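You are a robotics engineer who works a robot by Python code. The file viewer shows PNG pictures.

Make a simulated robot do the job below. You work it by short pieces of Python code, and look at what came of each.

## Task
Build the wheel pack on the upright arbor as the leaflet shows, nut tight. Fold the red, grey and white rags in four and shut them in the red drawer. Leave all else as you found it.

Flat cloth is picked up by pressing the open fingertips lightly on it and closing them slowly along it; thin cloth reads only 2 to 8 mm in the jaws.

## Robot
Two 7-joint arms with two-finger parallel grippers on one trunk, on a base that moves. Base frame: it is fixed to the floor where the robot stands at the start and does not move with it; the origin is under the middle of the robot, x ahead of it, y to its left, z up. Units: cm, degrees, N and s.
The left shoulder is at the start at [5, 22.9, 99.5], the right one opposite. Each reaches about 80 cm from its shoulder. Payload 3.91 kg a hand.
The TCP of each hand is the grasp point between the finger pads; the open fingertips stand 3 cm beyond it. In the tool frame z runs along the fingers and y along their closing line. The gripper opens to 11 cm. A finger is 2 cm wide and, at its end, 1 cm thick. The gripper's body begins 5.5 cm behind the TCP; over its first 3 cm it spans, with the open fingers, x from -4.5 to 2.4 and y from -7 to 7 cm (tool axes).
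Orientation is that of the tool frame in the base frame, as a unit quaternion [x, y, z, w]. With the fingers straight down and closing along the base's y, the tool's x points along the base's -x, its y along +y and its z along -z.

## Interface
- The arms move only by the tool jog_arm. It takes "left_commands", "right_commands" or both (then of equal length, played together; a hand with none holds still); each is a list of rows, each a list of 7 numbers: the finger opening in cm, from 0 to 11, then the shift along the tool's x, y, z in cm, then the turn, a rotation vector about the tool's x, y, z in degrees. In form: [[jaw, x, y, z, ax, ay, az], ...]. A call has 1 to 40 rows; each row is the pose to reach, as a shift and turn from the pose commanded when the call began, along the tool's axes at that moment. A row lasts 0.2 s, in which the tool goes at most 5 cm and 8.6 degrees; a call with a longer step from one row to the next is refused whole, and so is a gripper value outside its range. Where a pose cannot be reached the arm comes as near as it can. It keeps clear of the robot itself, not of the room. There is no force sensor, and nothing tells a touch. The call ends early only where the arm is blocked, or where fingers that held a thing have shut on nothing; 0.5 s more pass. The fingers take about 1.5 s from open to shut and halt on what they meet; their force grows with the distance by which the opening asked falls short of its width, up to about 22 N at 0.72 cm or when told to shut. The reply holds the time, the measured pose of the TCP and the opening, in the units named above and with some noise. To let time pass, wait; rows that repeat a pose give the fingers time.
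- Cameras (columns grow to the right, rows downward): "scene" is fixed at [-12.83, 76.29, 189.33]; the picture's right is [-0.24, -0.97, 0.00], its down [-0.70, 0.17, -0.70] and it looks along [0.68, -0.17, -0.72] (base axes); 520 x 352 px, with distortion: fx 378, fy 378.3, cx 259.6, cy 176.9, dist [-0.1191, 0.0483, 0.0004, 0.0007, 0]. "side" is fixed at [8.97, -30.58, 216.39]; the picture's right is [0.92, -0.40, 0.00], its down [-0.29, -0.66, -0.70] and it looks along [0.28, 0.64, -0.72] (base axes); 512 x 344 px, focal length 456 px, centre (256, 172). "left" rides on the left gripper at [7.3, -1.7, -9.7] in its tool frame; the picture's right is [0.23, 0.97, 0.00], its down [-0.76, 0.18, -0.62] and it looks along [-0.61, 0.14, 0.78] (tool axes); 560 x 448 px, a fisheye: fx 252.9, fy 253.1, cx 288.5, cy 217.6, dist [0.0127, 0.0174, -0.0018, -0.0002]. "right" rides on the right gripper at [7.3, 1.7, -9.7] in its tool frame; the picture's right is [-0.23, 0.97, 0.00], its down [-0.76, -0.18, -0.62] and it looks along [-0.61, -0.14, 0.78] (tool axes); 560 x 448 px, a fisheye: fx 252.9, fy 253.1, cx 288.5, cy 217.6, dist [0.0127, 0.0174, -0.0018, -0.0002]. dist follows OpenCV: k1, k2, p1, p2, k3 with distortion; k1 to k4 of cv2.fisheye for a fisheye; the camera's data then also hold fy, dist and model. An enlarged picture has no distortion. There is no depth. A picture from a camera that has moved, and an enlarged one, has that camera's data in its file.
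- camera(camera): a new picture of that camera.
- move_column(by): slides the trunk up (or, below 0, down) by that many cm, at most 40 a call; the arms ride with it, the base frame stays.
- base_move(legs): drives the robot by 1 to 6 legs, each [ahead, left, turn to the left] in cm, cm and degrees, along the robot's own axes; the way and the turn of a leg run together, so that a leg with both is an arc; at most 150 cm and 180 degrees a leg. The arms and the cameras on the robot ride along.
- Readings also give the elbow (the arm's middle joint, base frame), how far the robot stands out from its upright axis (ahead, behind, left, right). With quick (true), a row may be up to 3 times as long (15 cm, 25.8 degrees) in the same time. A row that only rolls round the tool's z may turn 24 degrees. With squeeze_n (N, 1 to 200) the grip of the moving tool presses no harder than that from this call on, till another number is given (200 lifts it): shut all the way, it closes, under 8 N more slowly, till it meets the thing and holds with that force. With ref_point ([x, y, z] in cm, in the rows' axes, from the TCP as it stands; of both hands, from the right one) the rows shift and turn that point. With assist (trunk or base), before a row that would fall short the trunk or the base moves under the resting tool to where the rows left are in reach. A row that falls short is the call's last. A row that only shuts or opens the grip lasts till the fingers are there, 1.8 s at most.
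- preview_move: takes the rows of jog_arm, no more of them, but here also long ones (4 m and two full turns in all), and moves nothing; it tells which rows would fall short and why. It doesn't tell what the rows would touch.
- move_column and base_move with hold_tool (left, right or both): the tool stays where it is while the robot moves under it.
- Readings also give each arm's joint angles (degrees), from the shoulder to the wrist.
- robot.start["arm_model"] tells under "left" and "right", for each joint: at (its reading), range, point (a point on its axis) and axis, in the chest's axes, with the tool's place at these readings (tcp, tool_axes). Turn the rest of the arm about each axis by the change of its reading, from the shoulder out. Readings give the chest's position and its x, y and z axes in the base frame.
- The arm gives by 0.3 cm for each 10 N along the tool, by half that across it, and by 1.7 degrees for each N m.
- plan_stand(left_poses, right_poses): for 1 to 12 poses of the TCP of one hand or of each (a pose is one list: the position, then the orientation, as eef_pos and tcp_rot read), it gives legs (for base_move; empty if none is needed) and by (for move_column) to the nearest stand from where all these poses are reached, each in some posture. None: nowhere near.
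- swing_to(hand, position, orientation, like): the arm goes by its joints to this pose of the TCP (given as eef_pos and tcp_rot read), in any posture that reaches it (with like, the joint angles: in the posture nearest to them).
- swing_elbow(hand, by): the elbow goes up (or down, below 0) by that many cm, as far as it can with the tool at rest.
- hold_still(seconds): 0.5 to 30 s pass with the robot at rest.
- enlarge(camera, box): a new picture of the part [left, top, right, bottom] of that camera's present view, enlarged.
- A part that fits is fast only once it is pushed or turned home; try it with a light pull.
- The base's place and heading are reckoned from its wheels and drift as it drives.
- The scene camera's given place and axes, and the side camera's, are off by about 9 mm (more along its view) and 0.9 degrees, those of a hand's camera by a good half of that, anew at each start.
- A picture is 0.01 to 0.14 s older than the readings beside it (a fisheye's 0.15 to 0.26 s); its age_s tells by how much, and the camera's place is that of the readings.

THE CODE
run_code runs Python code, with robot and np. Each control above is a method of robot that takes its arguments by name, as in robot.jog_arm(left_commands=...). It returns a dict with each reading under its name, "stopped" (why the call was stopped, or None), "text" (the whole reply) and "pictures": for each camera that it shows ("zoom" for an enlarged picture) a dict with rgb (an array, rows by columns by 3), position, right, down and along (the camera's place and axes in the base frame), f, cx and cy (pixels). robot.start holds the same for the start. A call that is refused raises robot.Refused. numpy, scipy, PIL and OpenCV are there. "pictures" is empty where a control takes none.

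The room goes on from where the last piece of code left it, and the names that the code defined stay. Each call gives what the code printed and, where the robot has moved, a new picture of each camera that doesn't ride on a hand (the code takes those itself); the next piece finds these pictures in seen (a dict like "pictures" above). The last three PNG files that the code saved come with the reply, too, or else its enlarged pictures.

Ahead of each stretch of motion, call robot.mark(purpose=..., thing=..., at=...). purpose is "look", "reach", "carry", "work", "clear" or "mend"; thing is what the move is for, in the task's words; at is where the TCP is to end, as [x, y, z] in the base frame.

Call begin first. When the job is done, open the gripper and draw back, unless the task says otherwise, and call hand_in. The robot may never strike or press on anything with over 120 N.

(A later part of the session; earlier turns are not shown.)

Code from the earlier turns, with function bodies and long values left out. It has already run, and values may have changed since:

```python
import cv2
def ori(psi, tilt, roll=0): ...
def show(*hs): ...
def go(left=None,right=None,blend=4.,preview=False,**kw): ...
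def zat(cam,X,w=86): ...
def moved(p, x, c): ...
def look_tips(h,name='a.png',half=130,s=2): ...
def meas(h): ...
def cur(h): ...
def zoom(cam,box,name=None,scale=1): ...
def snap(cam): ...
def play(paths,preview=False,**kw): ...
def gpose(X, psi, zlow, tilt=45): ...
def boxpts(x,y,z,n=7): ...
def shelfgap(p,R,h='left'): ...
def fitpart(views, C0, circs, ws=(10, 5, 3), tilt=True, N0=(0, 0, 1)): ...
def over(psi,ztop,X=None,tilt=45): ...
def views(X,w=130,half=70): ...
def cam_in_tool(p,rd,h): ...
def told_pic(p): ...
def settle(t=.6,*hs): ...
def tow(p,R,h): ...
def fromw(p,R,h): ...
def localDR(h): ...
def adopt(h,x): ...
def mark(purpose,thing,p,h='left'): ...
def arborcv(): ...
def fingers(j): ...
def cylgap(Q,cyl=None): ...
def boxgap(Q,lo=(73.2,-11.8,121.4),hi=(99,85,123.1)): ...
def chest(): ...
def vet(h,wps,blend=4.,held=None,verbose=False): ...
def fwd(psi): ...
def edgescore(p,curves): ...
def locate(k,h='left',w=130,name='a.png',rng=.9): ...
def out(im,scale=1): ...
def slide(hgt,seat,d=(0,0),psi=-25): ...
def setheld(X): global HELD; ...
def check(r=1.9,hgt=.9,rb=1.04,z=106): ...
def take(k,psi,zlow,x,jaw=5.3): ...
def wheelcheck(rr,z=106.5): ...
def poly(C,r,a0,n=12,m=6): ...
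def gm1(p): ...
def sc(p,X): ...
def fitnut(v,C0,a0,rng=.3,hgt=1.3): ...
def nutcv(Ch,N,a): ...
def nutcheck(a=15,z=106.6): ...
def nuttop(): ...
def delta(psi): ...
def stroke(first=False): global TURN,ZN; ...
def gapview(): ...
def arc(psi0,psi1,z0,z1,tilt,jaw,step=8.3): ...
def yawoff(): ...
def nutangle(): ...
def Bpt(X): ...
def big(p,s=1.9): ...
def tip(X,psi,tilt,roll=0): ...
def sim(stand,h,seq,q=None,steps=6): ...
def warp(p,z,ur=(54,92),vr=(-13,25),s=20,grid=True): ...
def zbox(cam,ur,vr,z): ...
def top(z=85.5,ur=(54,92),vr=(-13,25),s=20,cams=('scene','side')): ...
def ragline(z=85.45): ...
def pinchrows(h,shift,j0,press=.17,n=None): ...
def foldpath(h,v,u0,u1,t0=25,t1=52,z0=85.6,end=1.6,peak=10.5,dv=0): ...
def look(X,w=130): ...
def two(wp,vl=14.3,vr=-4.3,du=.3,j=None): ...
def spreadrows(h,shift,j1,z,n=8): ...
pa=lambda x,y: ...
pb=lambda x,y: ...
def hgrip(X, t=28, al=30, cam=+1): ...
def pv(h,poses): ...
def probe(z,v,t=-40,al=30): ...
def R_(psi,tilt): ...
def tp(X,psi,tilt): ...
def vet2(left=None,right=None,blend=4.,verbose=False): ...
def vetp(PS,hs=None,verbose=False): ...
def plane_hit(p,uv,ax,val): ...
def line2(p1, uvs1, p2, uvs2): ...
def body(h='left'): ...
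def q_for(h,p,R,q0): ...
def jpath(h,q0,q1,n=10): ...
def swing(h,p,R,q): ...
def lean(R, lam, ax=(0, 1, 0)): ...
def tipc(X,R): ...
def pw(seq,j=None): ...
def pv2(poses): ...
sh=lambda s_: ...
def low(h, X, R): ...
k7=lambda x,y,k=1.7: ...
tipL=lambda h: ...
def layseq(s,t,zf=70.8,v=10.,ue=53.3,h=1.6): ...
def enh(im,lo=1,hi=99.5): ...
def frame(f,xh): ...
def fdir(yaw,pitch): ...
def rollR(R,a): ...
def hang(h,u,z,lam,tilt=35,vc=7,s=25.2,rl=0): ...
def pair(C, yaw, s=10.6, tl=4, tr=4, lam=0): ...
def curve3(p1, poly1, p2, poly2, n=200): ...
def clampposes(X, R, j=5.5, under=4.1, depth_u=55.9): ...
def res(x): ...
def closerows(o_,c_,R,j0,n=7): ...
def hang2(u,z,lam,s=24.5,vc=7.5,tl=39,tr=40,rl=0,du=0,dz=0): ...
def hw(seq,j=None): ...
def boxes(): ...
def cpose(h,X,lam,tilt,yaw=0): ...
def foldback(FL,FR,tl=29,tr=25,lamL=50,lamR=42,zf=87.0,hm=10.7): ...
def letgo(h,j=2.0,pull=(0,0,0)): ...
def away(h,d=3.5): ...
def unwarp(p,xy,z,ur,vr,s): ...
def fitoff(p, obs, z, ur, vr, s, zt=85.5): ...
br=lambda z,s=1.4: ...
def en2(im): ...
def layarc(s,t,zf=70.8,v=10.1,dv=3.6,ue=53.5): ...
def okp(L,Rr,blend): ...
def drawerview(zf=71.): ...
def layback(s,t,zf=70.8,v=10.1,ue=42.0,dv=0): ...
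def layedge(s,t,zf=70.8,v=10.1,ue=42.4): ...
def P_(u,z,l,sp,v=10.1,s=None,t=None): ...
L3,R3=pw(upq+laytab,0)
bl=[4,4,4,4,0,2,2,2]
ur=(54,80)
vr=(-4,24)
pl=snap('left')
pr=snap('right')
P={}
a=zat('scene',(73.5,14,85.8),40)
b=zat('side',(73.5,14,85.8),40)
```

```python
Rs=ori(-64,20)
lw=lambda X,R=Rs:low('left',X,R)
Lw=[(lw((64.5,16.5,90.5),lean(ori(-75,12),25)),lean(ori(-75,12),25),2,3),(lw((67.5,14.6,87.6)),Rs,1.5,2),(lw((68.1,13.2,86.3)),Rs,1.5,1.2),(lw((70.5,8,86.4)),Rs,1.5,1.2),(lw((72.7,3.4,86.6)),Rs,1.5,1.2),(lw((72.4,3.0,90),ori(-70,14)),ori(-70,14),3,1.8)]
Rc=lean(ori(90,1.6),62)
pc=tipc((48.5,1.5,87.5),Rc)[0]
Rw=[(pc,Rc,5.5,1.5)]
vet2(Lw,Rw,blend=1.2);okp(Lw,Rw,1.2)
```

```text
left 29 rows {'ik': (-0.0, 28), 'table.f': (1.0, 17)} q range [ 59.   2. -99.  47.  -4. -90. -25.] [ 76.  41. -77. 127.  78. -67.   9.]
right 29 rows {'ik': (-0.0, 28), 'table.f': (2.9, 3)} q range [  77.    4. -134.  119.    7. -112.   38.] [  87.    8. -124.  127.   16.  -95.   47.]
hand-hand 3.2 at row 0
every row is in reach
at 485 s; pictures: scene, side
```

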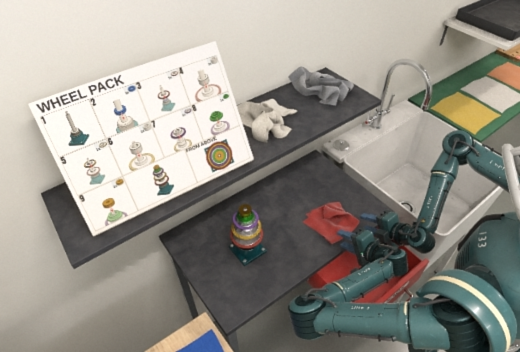

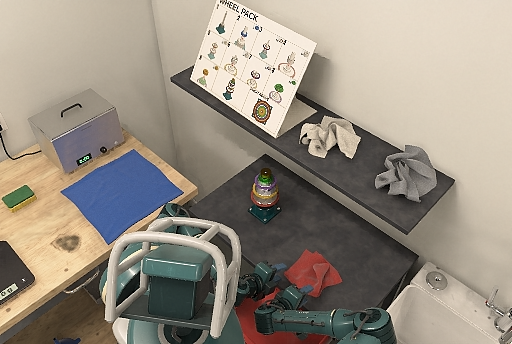

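```python
Rc=lean(ori(90,1.6),56);pc=tipc((50,2.0,88),Rc)[0];Rw=[(pc,Rc,5.5,1.5)]
mark('mend','red rag',Lw[-2][0],'left')
go(Lw,Rw,blend=1.2)
ur=(54,80);vr=(-4,24)
pl=snap('left')
out([warp(zbox('scene',ur,vr,85.8),85.8,ur,vr,29),warp(zbox('side',ur,vr,85.8),85.8,ur,vr,29),warp(pl,85.4,ur,vr,29),big(pl,1.45)])
```

```text
left t=491.7 at [72.23  3.69 93.14] off [ 0.08  0.01 -0.01] rot off [-0.04  0.1  -0.06] jaw 3.05 q [ 75.   1. -76.  46.  76. -76. -26.] elbow [ 47.  28. 112.]
right t=491.7 at [47.58  1.91 89.74] off [ 0.07 -0.    0.06] rot off [-0.16 -0.06  0.12] jaw 5.45 q [  80.    8. -129.  128.   13. -104.   43.] elbow [ 48. -19. 114.]
at 492 s; pictures: scene, side, p192.png
```

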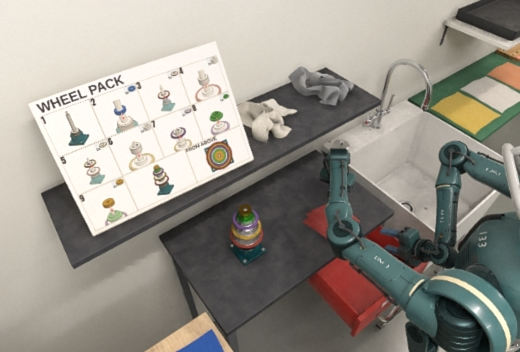

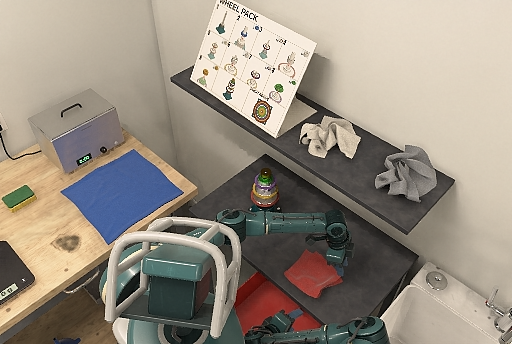

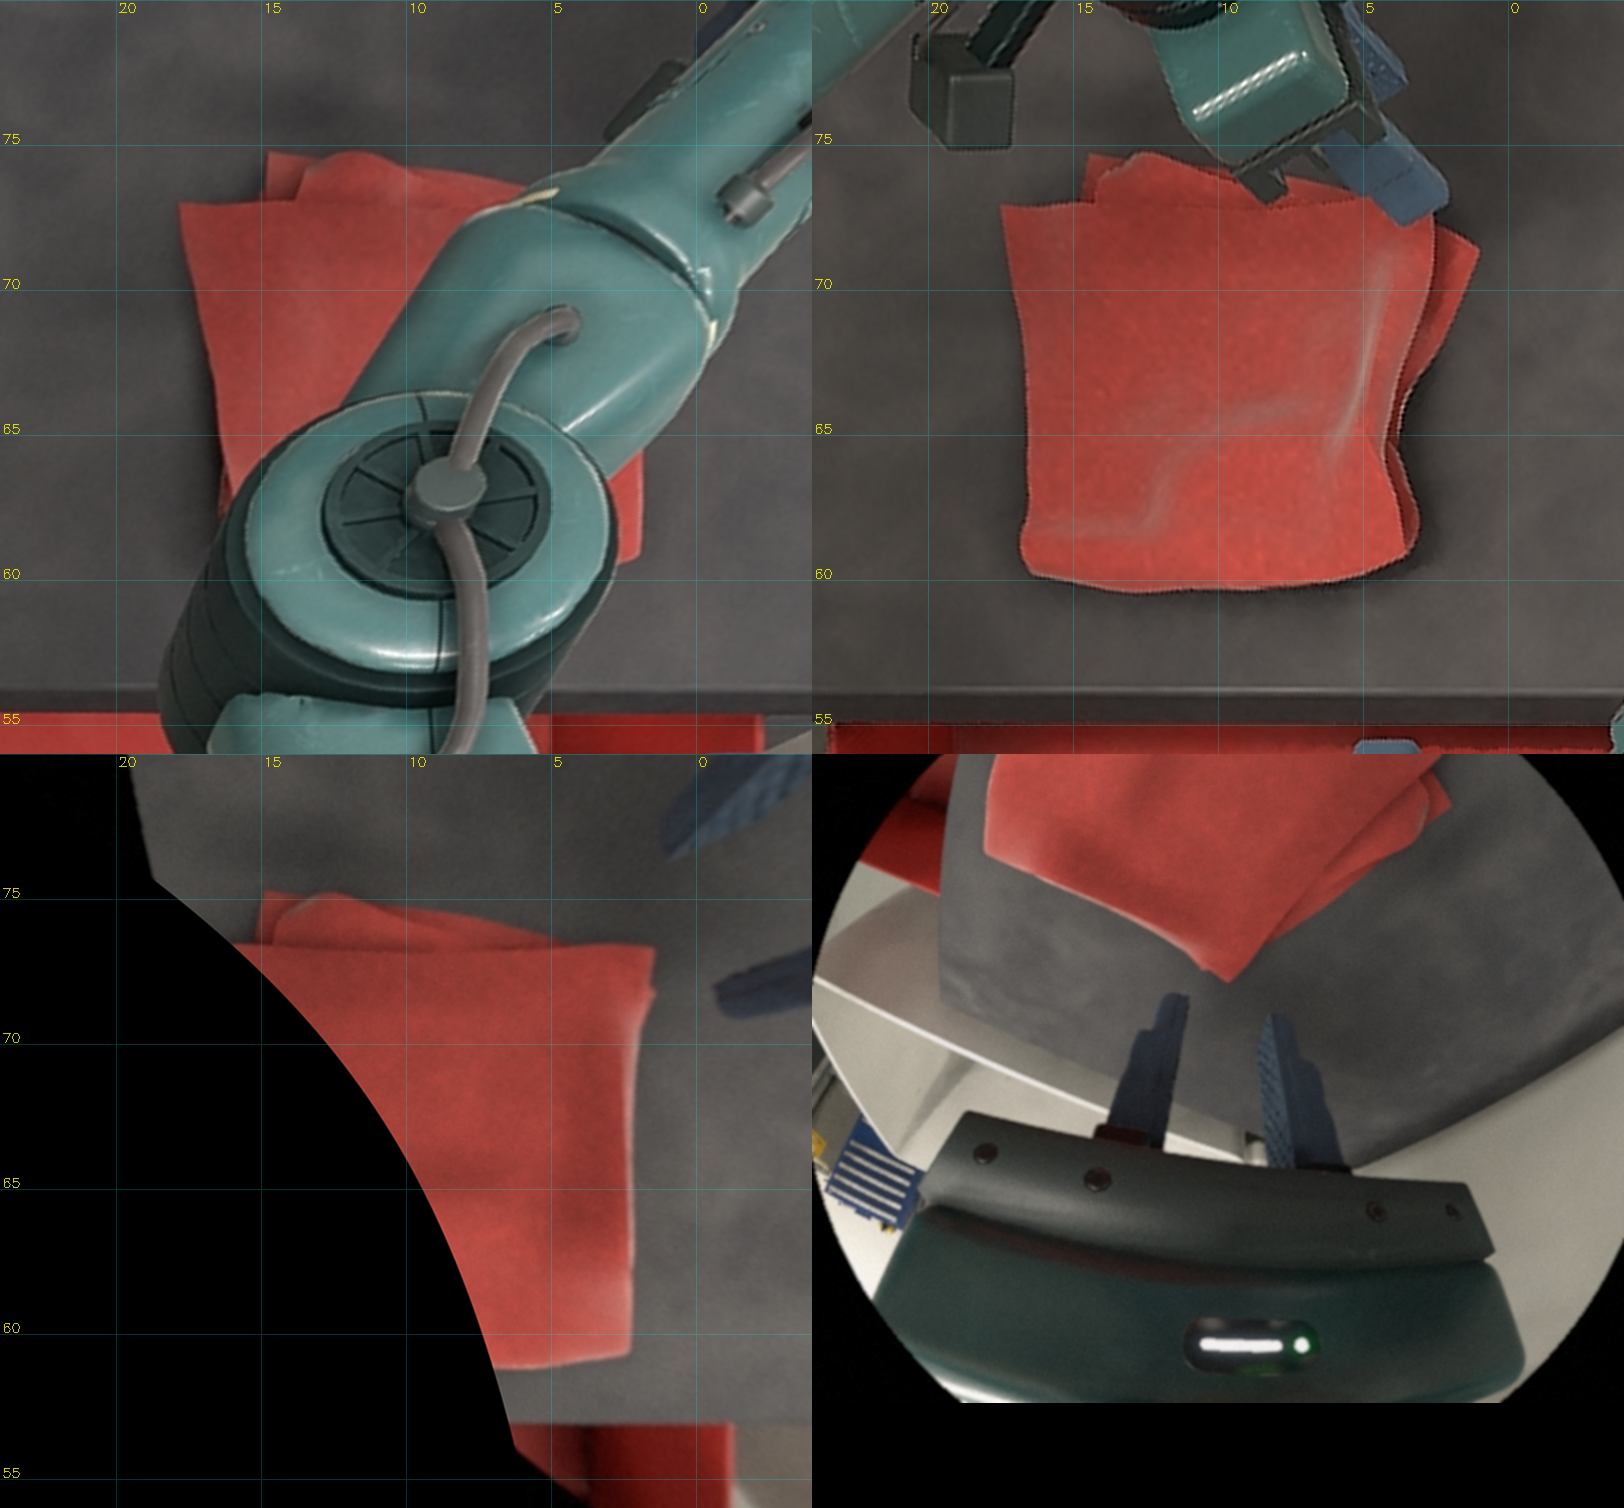

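```python
R0=ori(-88,5);R1=ori(8,7)
c0=np.array([67,9.6,85.42]);c1=np.array([59.9,10.1,85.42])
Lw=[(low('left',c0+[.5,-.6,3],R0),R0,6.6,2.2),(low('left',c0,R0),R0,6.6,.8)]
tw=[]
for a in(.25,.5,.75,1):
    Rk=ori(-88+96*a,5+2*a);tw.append((low('left',c0+(c1-c0)*a**1.5,Rk),Rk,6.6,3.4))
vet2(Lw+tw,None,blend=[1.5,0,0,0,0]);okp(Lw+tw,None,[1.5,0,0,0,0])
mark('work','red rag',tw[-1][0],'left')
go(left=Lw,blend=1.5)
```

```text
left 28 rows {'ik': (-0.0, 27), 'table.f': (0.1, 10)} q range [ 62.   3. -82.  49.  56. -92. -36.] [ 75.  19. -76.  90.  76. -77.  77.]
hand-hand 3.2 at row 27
every row is in reach
left t=494.6 at [67.12  9.81 88.81] off [ 0.13 -0.05  0.32] rot off [-0.15 -0.38 -0.15] jaw 6.29 q [ 72.  13. -83.  64.  75. -81. -36.] elbow [ 47.  34. 110.]
at 495 s; pictures: scene, side
```

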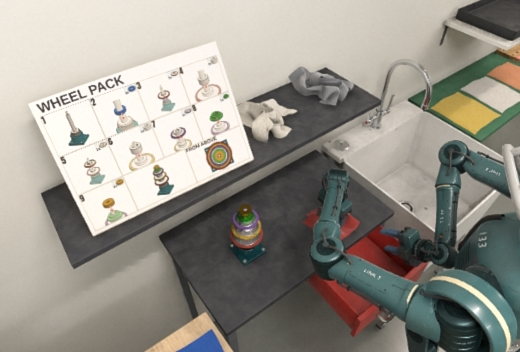

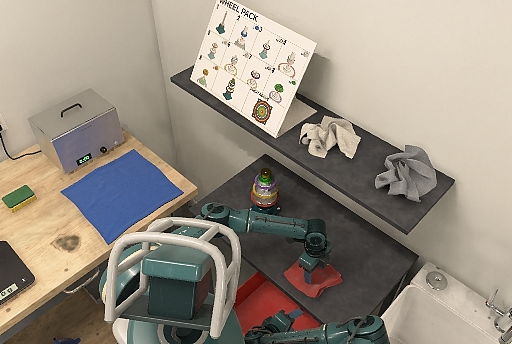

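```python
tw=[(p+[0,0,.07],R,j,s) for p,R,j,s in tw]
go(left=tw,blend=0)
ur=(50,74);vr=(-4,24)
pl=snap('left');pr=snap('right')
out([warp(zbox('scene',ur,vr,85.8),85.8,ur,vr,29),warp(zbox('side',ur,vr,85.8),85.8,ur,vr,29),warp(pl,85.4,ur,vr,29),big(pr,1.45)])
```

```text
left t=498.6 at [59.71 10.1  88.75] off [0.17 0.06 0.16] rot off [ 0.45 -0.1  -0.15] jaw 6.55 q [ 63.  19. -78.  90.  58. -91.  77.] elbow [ 44.  37. 107.]
at 499 s; pictures: scene, side, p193.png
```

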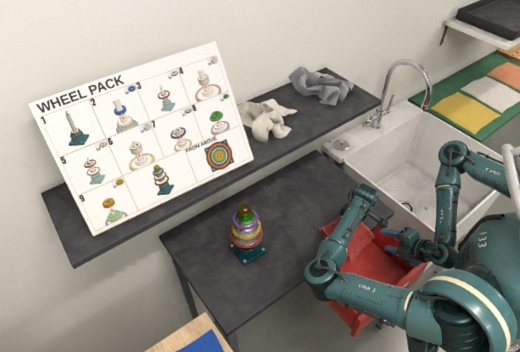

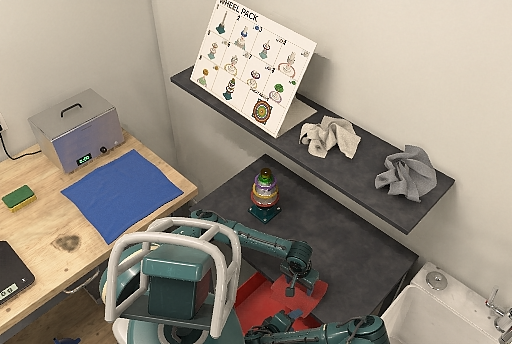

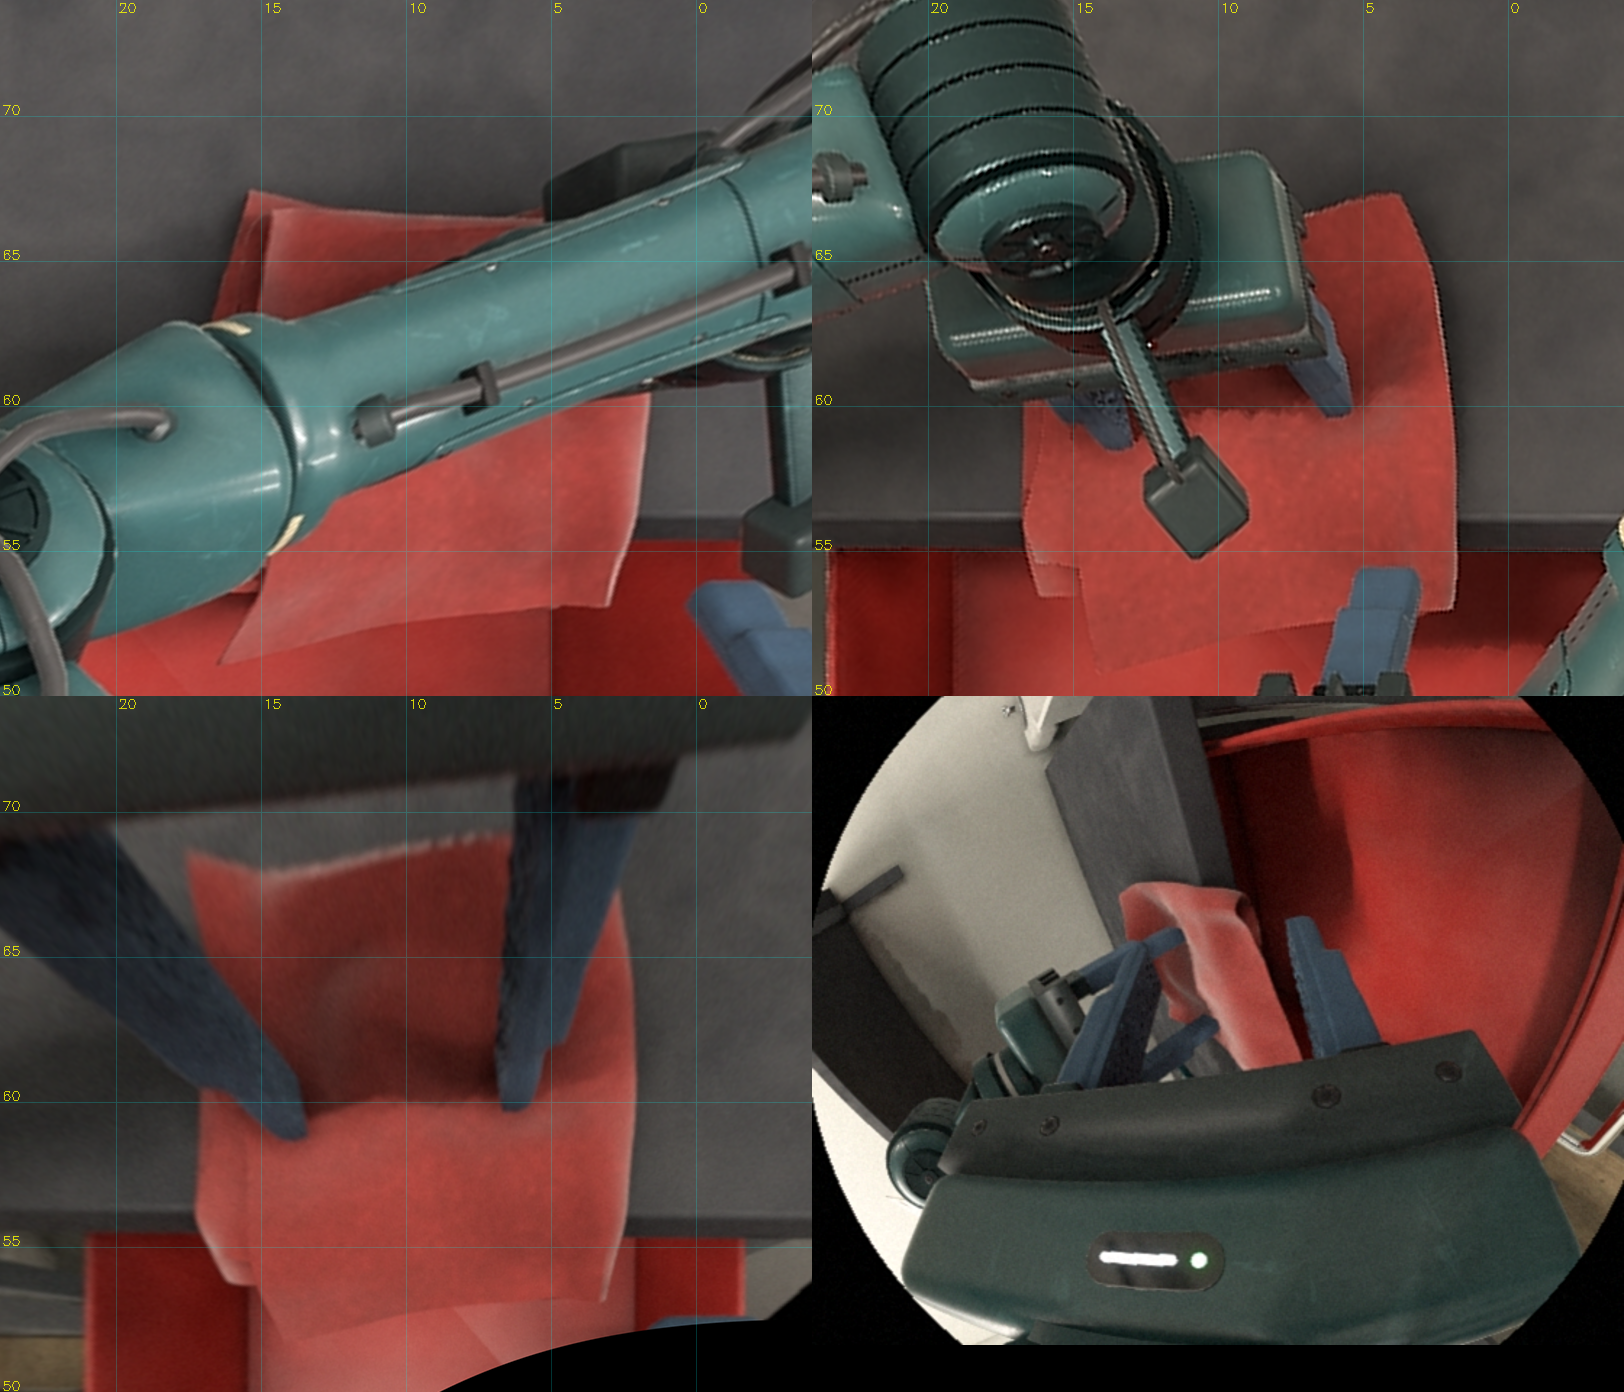

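```python
RLc=lean(ori(-90,1.6),62);RRc=lean(ori(90,1.6),62)
XL=np.array([55.8,15.4,85.9]);XR=np.array([55.8,4.4,86.0])
oL,cL=clampposes(XL,RLc,6.5,4.4,55.8);oR,cR=clampposes(XR,RRc,6.5,3.4,55.8)
pL,RL=cur('left')
Rm=lean(ori(-45,4),25)
Lw=[(pL+[0,.3,3.5],RL,6.5,2),(np.array([54,17.5,95]),Rm,6.5,4),(oL+[-5.6,1.0,5.5],lean(ori(-86,1.6),55),6.5,4),(oL+[-5.2,0,.9],lean(RLc,-2),6.5,2),(oL,RLc,6.5,1.2)]
pR,RR=cur('right')
Rw=[(oR+[-5.6,-2.0,2.2],lean(RRc,-4),6.5,.25),(oR+[-4.4,-.6,.4],RRc,6.5,.5),(oR,RRc,6.5,.9)]
print(oL,cL,oR,cR,pR)
vet2(Lw,Rw,blend=2);okp(Lw,Rw,2)
```

```text
[54.68 15.48 85.78] [53.15 15.48 87.31] [54.68  4.32 86.88] [53.15  4.32 87.41] [47.51  1.92 89.68]
left 25 rows {'ik': (-0.0, 24), 'table.f': (1.3, 0)} q range [  64.   19. -125.   91.   -9. -100.   30.] [ 71.  41. -76. 135.  60. -87.  78.]
right 25 rows {'ik': (-0.0, 24), 'table.f': (0.8, 24)} q range [  79.    4. -132.  111.    9. -104.   43.] [  81.    8. -129.  127.   14.  -94.   45.]
hand-hand 2.6 at row 24
every row is in reach
at 499 s; pictures: scene, side
```

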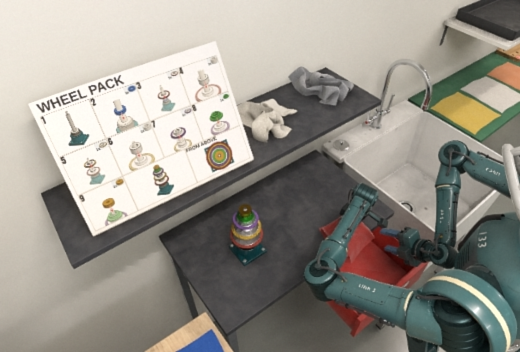

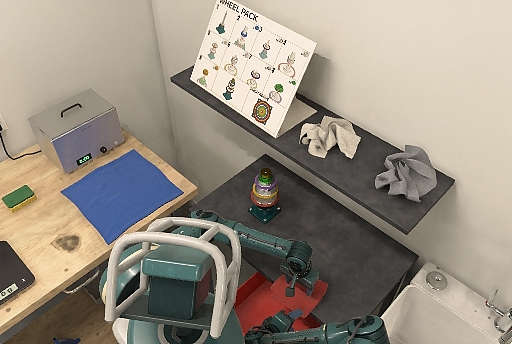

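```python
mark('reach','red rag',oL,'left')
go(Lw,Rw,blend=2)
zl=zoom('left',[170,100,410,292]);zr=zoom('right',[170,100,410,292])
out([br(zl,1.48),br(zr,1.48)])
look((57,10,86),90)
```

```text
left t=504.6 at [54.81 15.5  85.75] off [ 0.13  0.02 -0.03] rot off [-0.1   0.13 -0.1 ] jaw 6.55 q [  69.   27. -124.  117.   -9.  -90.   31.] elbow [ 43.  42. 109.]
right t=504.6 at [54.78  4.27 86.89] off [ 0.11 -0.05  0.01] rot off [ 0.13  0.24 -0.01] jaw 6.36 q [  80.    5. -131.  111.   10.  -94.   43.] elbow [ 48. -17. 113.]
at 505 s; pictures: scene, side, p194.png, p195.png
```

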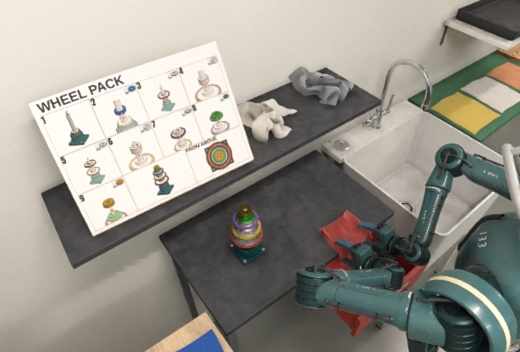

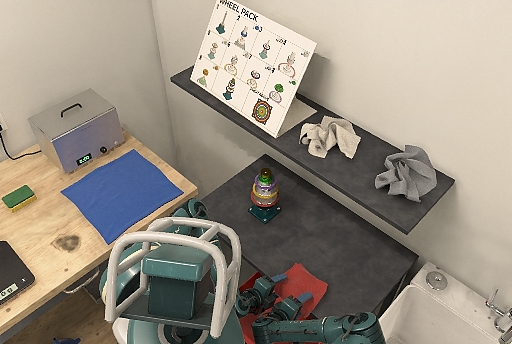

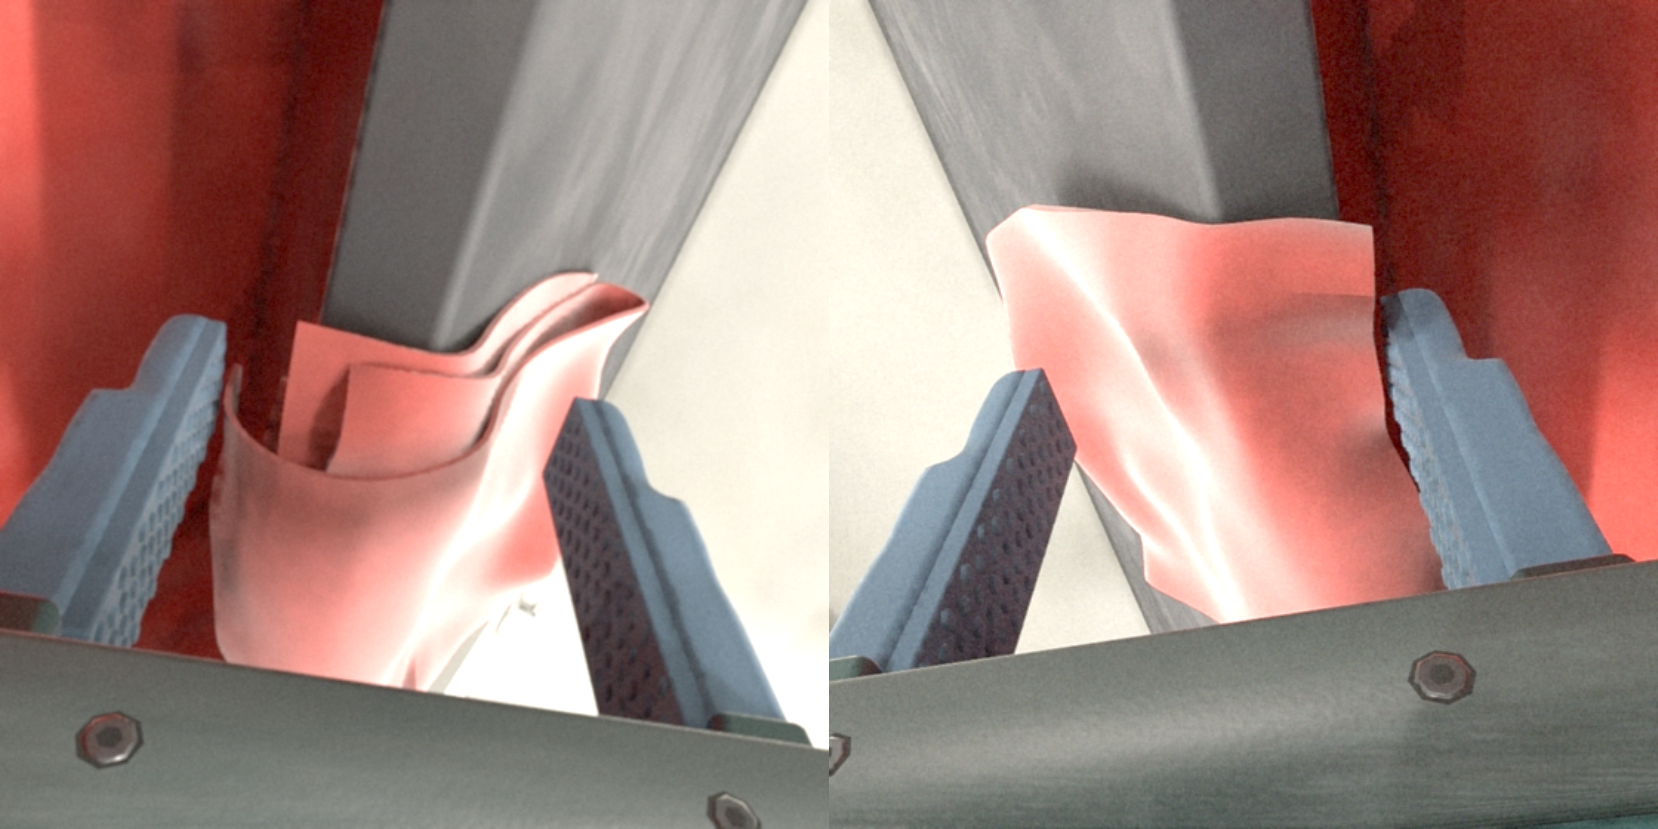

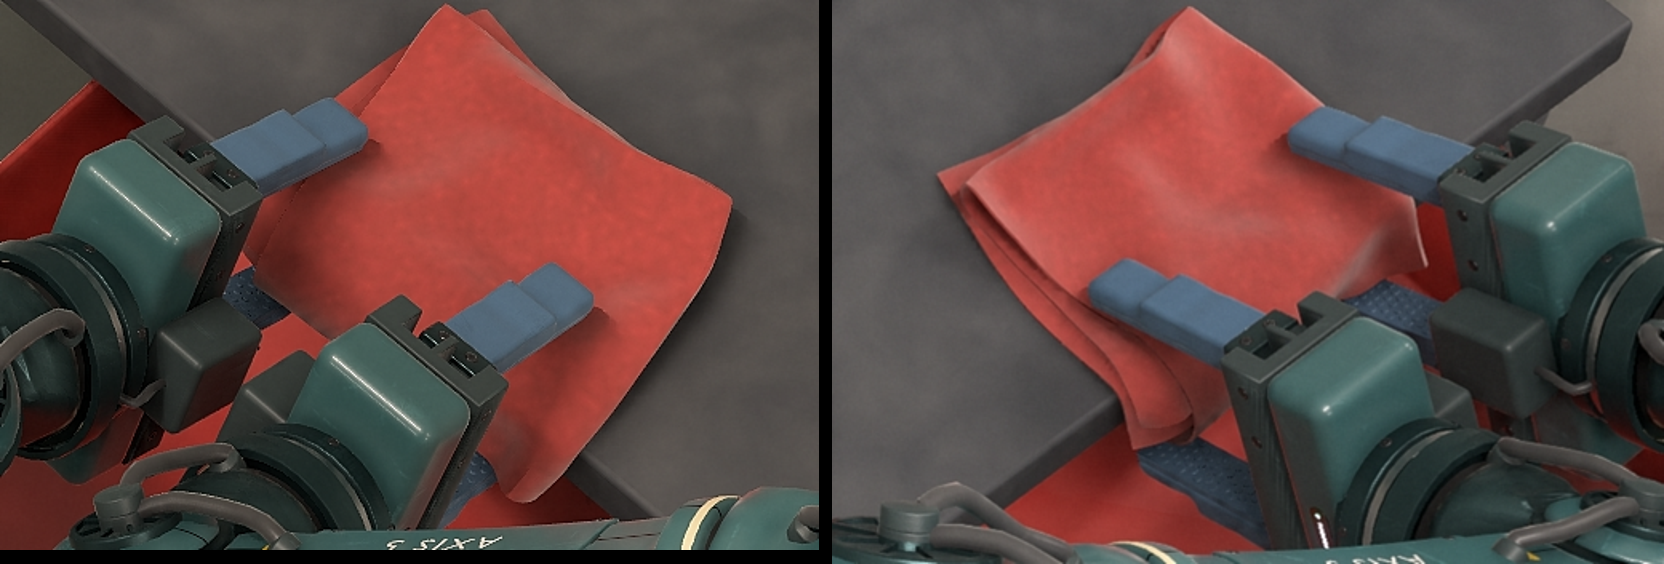

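```python
def lowtip_rows(R,pts):
    up=R[:,1]*np.sign(R[2,1]);return [(tipc(np.array(X,float)+up*j/2,R)[0],R,j) for X,j in pts]
Lr=lowtip_rows(RLc,[((55.4,15.1,81.9),6.1),((54.9,14.85,82.6),5.4),((54.6,14.8,83.3),4.6),((54.5,14.8,84.0),3.7),((54.6,14.8,84.6),2.8),((54.75,14.8,85.1),2.0),((54.9,14.8,85.45),1.3),((55,14.8,85.7),0),((55,14.8,85.75),0)])
Rr=lowtip_rows(RRc,[((55.7,4.3,82.9),6.1),((55.6,4.2,83.3),5.4),((55.5,4.2,83.8),4.6),((55.4,4.2,84.3),3.7),((55.4,4.2,84.8),2.8),((55.4,4.2,85.2),2.0),((55.4,4.2,85.5),1.3),((55.5,4.2,85.8),0),((55.5,4.2,85.85),0)])
vetp({'left':Lr,'right':Rr})
mark('reach','red rag',Lr[-1][0],'left')
play({'left':Lr,'right':Rr});show('left','right')
zl=zoom('left',[200,110,380,254]);zr=zoom('right',[200,110,380,254])
out([br(zl,1.48),br(zr,1.48)])
look((57,10,86),90)
```

```text
left 9 rows {'ik': (-0.0, 8), 'table.f': (1.4, 0)} q range [  68.   26. -124.  118.   -9.  -96.   30.] [  69.   26. -124.  122.   -8.  -92.   31.]
right 9 rows {'ik': (-0.0, 8), 'table.f': (0.9, 0)} q range [  79.    4. -131.  112.    9.  -98.   43.] [  80.    5. -131.  114.   10.  -95.   43.]
hand-hand 2.2 at row 7
left t=506.9 at [52.45 14.84 87.23] off [ 0.09 -0.04  0.07] rot off [-0.05 -0.25 -0.02] jaw 0.48 q [  69.   26. -124.  121.   -9.  -96.   31.] elbow [ 44.  41. 109.]
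right t=506.9 at [52.9   4.14 87.31] off [0.05 0.02 0.05] rot off [ 0.22 -0.01  0.08] jaw 0.67 q [  79.    5. -131.  114.    9.  -98.   43.] elbow [ 48. -17. 113.]
at 507 s; pictures: scene, side, p196.png, p197.png
```

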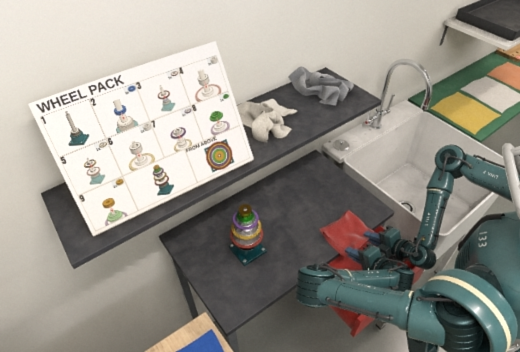

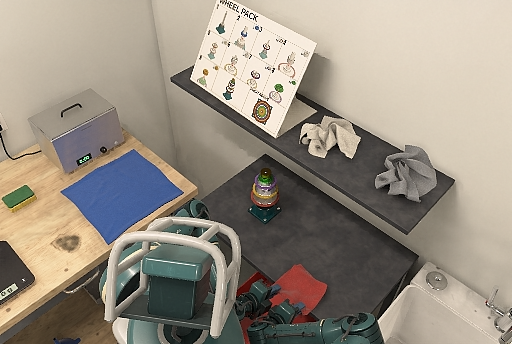

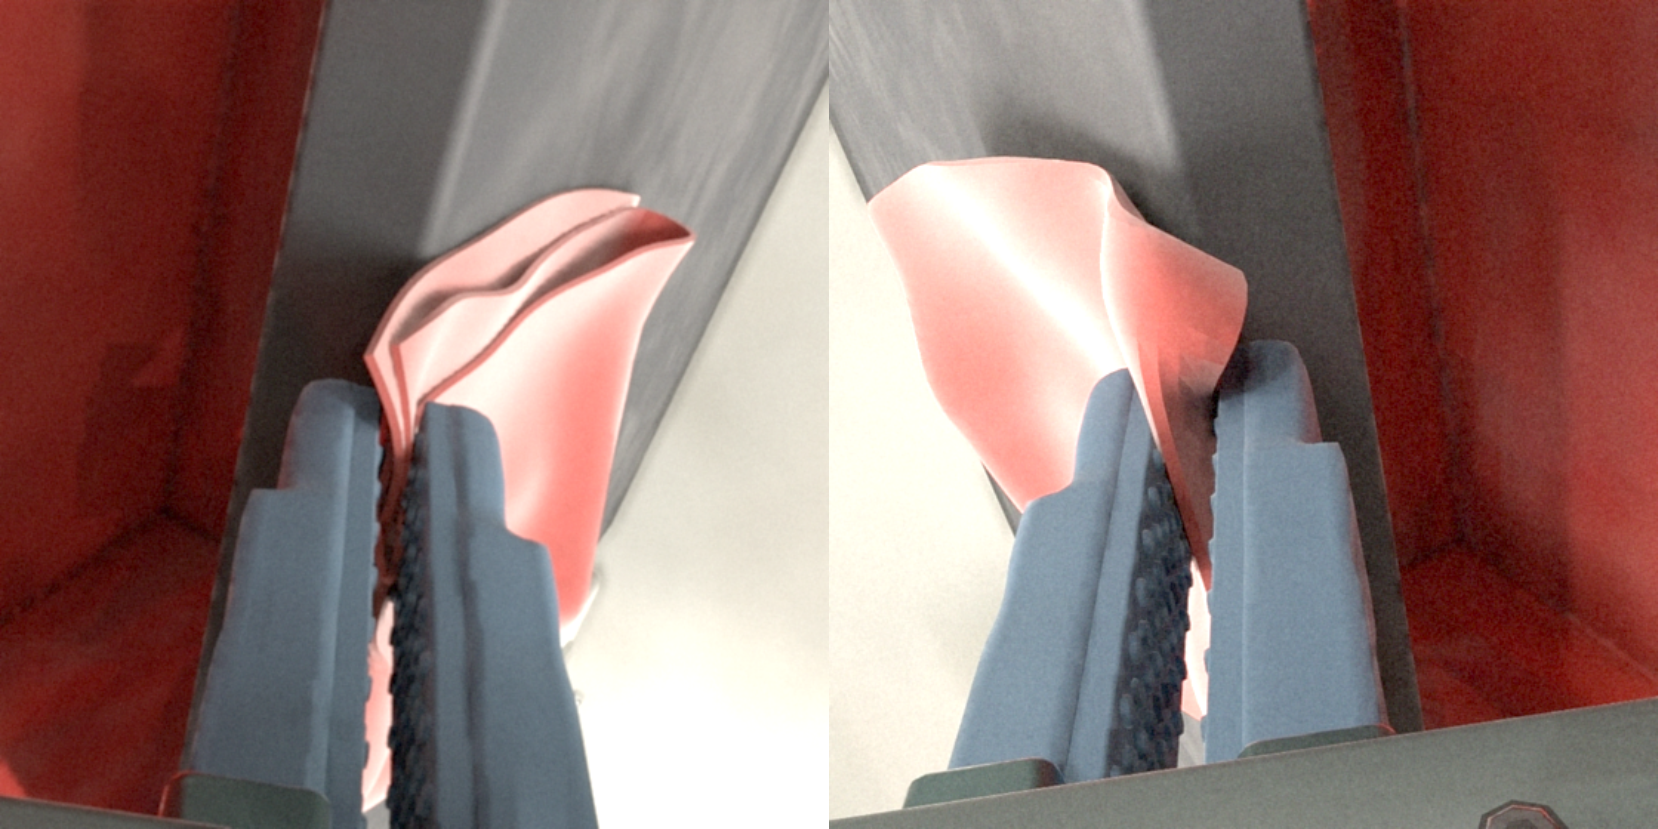

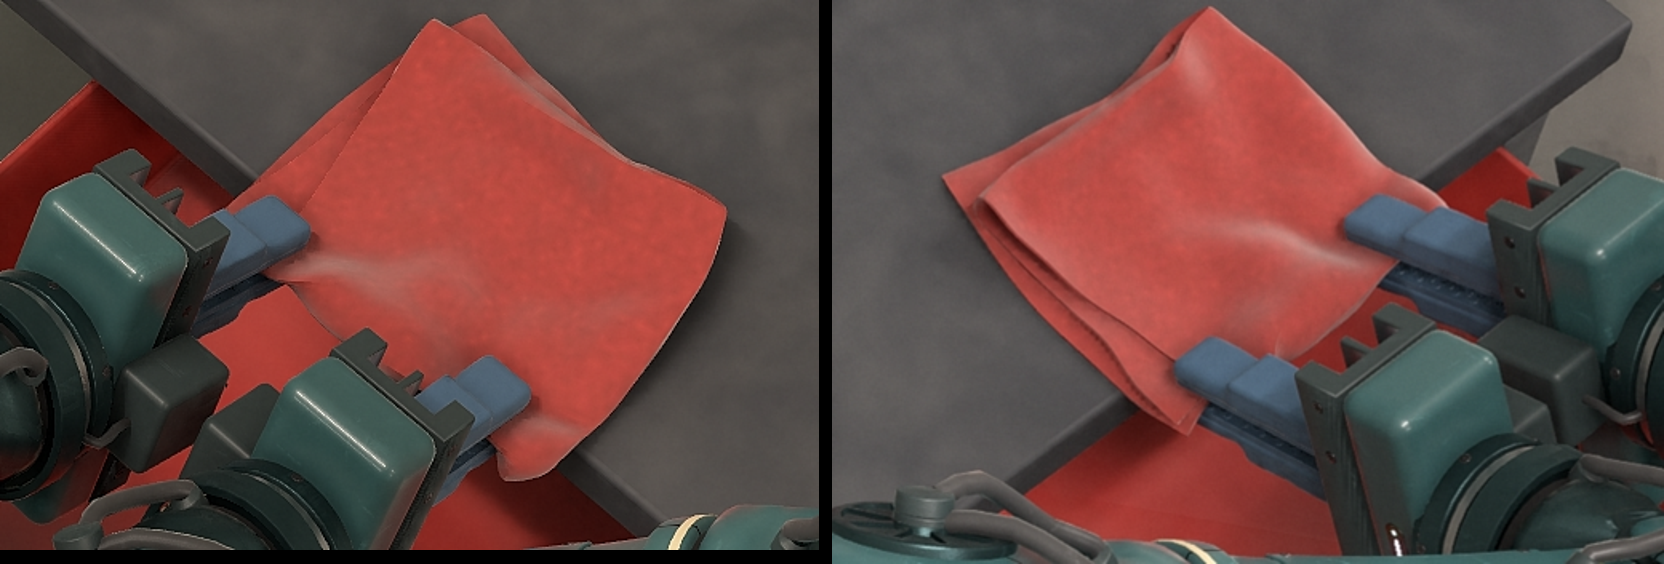

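```python
def dragoff(s,zf=70.8,ue=44.3,t=1.6,v0=9.8):
    P=[(52.5,v0,84.3,48,1.8),(50.3,10.1,81,26,2.4),(48.8,10.1,max(77.5,zf+5),10,2.2),(47,10.1,zf+3.6,0,1.8),(ue+.9,10.1,zf+2.0,-8,1.3),(ue,10.1,zf+1.3,-12,.9)]
    return [(((u,v,z),-90,s,t,t,l),sp) for u,v,z,l,sp in P]
L3,R3=pw(dragoff(10.7),0)
vet2(L3,R3,blend=2)
if okp(L3,R3,2):
    mark('carry','red rag',L3[-1][0],'left')
    go(L3,R3,blend=2)
    drawerview()
    pl=snap('left');pr=snap('right')
    out([en2(cv2.resize(pl['rgb'],None,fx=1.48,fy=1.48)),en2(cv2.resize(pr['rgb'],None,fx=1.48,fy=1.48))])
```

```text
left 23 rows {'ik': (-0.0, 22), 'table': (3.8, 14), 'table.f': (1.8, 0), 'front': (2.4, 22), 'sideL': (2.2, 22)} q range [  66.   26. -124.   98.   -7.  -95.  -13.] [  73.   32. -112.  126.   75.  -63.   30.]
right 23 rows {'ik': (-0.0, 22), 'table': (3.8, 14), 'table.f': (1.5, 0), 'front': (2.4, 22), 'sideR': (2.3, 22)} q range [  69.    5. -130.   90.   11.  -97.   -8.] [  80.   13. -115.  117.   81.  -62.   43.]
hand-hand 2.2 at row 0
every row is in reach
left t=511.8 at [45.08 15.5  75.12] off [ 0.15 -0.03  0.09] rot off [-0.14 -0.16  0.13] jaw 0.48 q [  66.   28. -112.   98.   75.  -63.  -13.] elbow [ 43.  42. 108.]
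right t=511.8 at [45.    4.63 75.17] off [ 0.07 -0.03  0.14] rot off [0.14 0.15 0.13] jaw 0.62 q [  69.   12. -114.   90.   80.  -63.   -8.] elbow [ 46. -21. 108.]
at 512 s; pictures: scene, side, p198.png, p199.png
```

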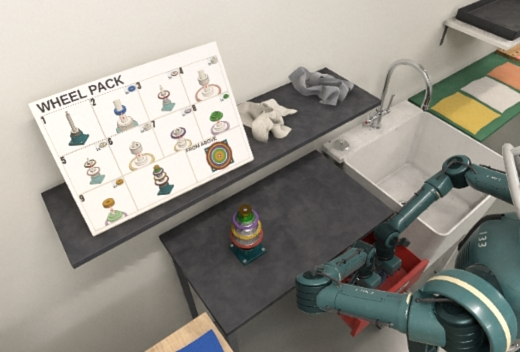

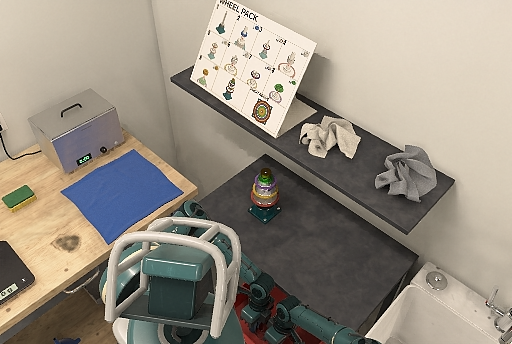

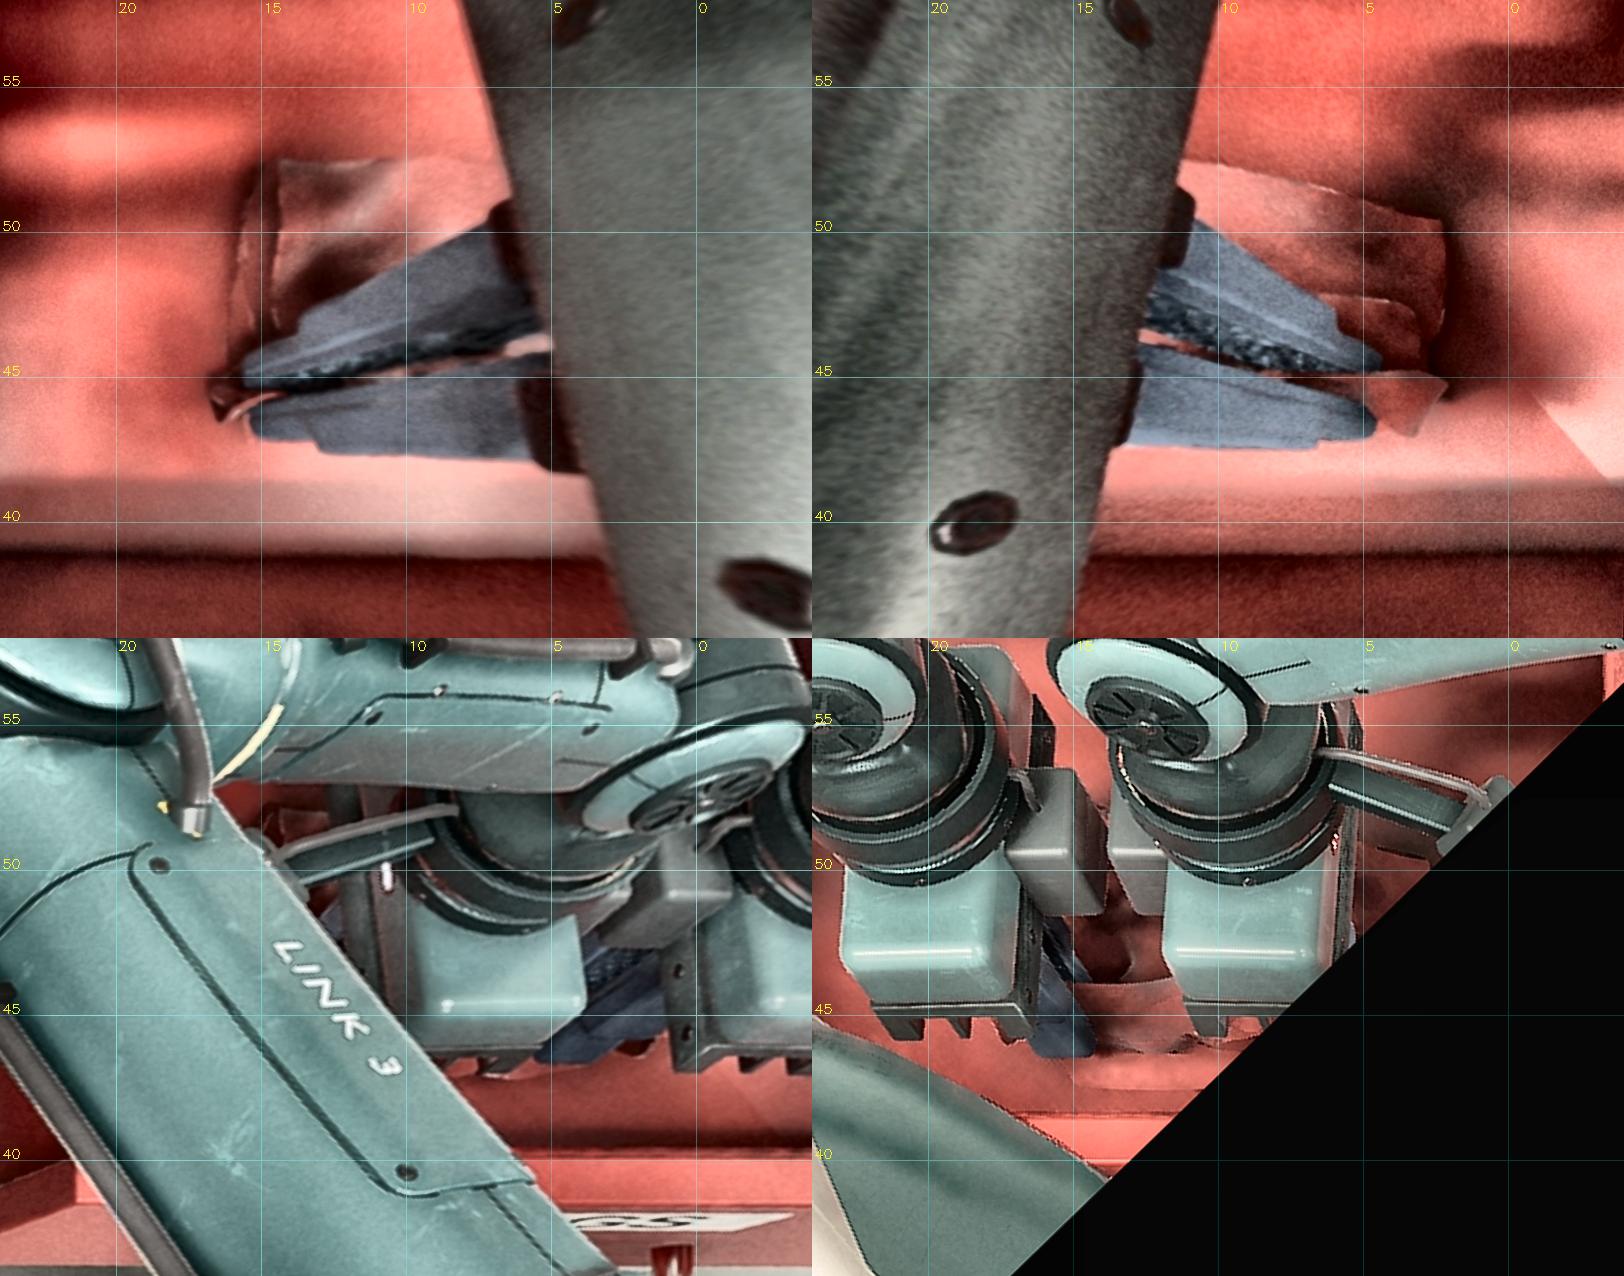

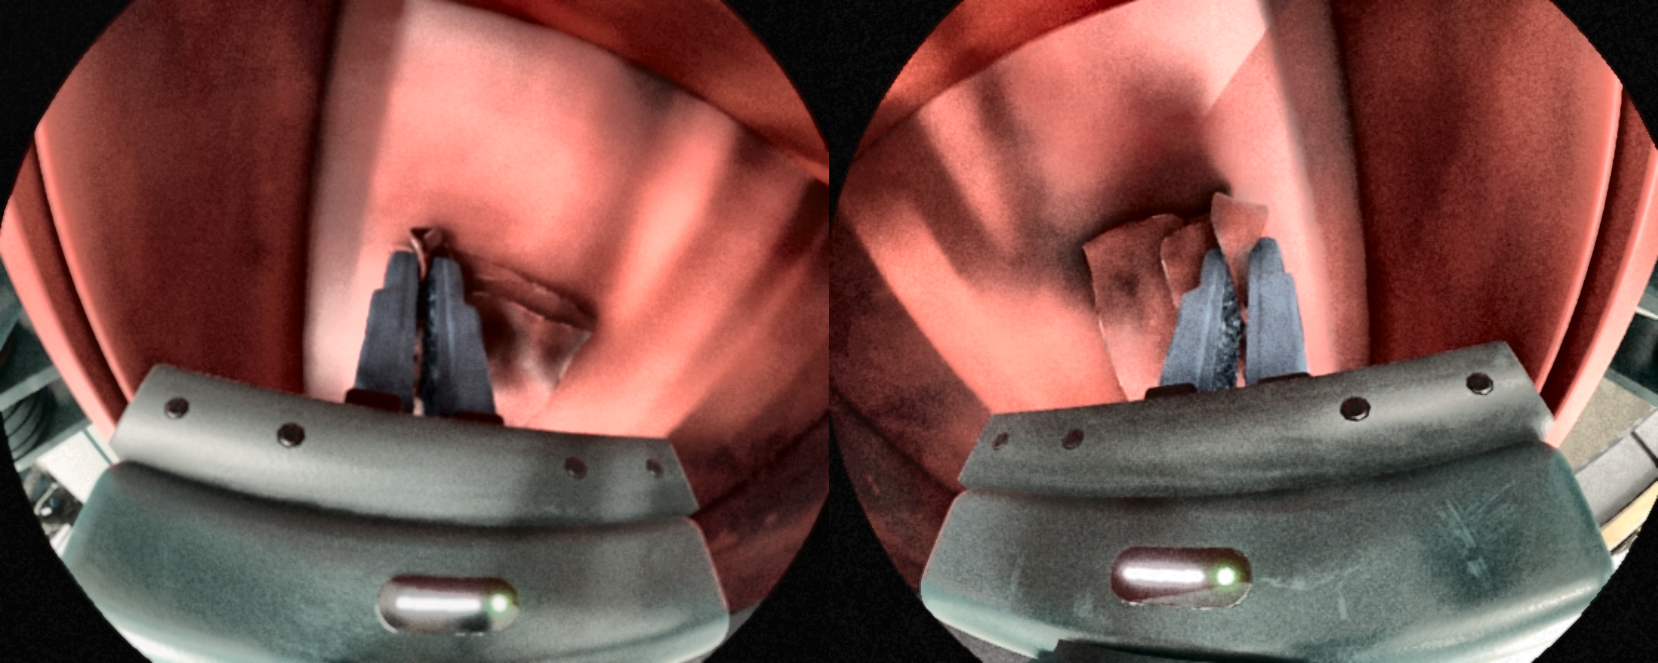

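```python
s3,t3=10.7,1.6
seq=[P_(46,76.5,0,1.8),P_(50.5,82.5,20,2.2),P_(54.4,84.6,36,1.8)]
L3,R3=pw(seq,0);vet2(L3,R3,blend=3)
if okp(L3,R3,3):
    mark('mend','red rag',L3[-1][0],'left')
    go(L3,R3,blend=3)
    pl=snap('left');pr=snap('right')
    out([en2(cv2.resize(pl['rgb'],None,fx=1.48,fy=1.48)),en2(cv2.resize(pr['rgb'],None,fx=1.48,fy=1.48))])
    look((54,10,78),110)
```

```text
left 15 rows {'ik': (-0.0, 14), 'table.f': (1.1, 14), 'front': (2.3, 0), 'sideL': (3.0, 0)} q range [  67.   28. -115.  100.   25.  -79.  -11.] [  77.   32. -112.  123.   73.  -63.   20.]
right 15 rows {'ik': (-0.0, 14), 'table.f': (1.1, 14), 'front': (2.3, 0), 'sideR': (3.0, 0)} q range [  70.   11. -120.   92.   36.  -78.   -6.] [  84.   14. -114.  114.   78.  -63.   30.]
hand-hand 2.2 at row 14
every row is in reach
left t=515.4 at [52.75 15.48 86.99] off [ 0.11 -0.06 -0.03] rot off [-0.06  0.29 -0.26] jaw 0.48 q [  77.   32. -115.  123.   26.  -78.   20.] elbow [ 44.  44. 113.]
right t=515.4 at [52.71  4.64 87.08] off [ 0.07 -0.02  0.05] rot off [0.07 0.03 0.03] jaw 0.53 q [  85.   11. -120.  114.   36.  -78.   30.] elbow [ 48. -21. 116.]
at 516 s; pictures: scene, side, p200.png, p201.png
```

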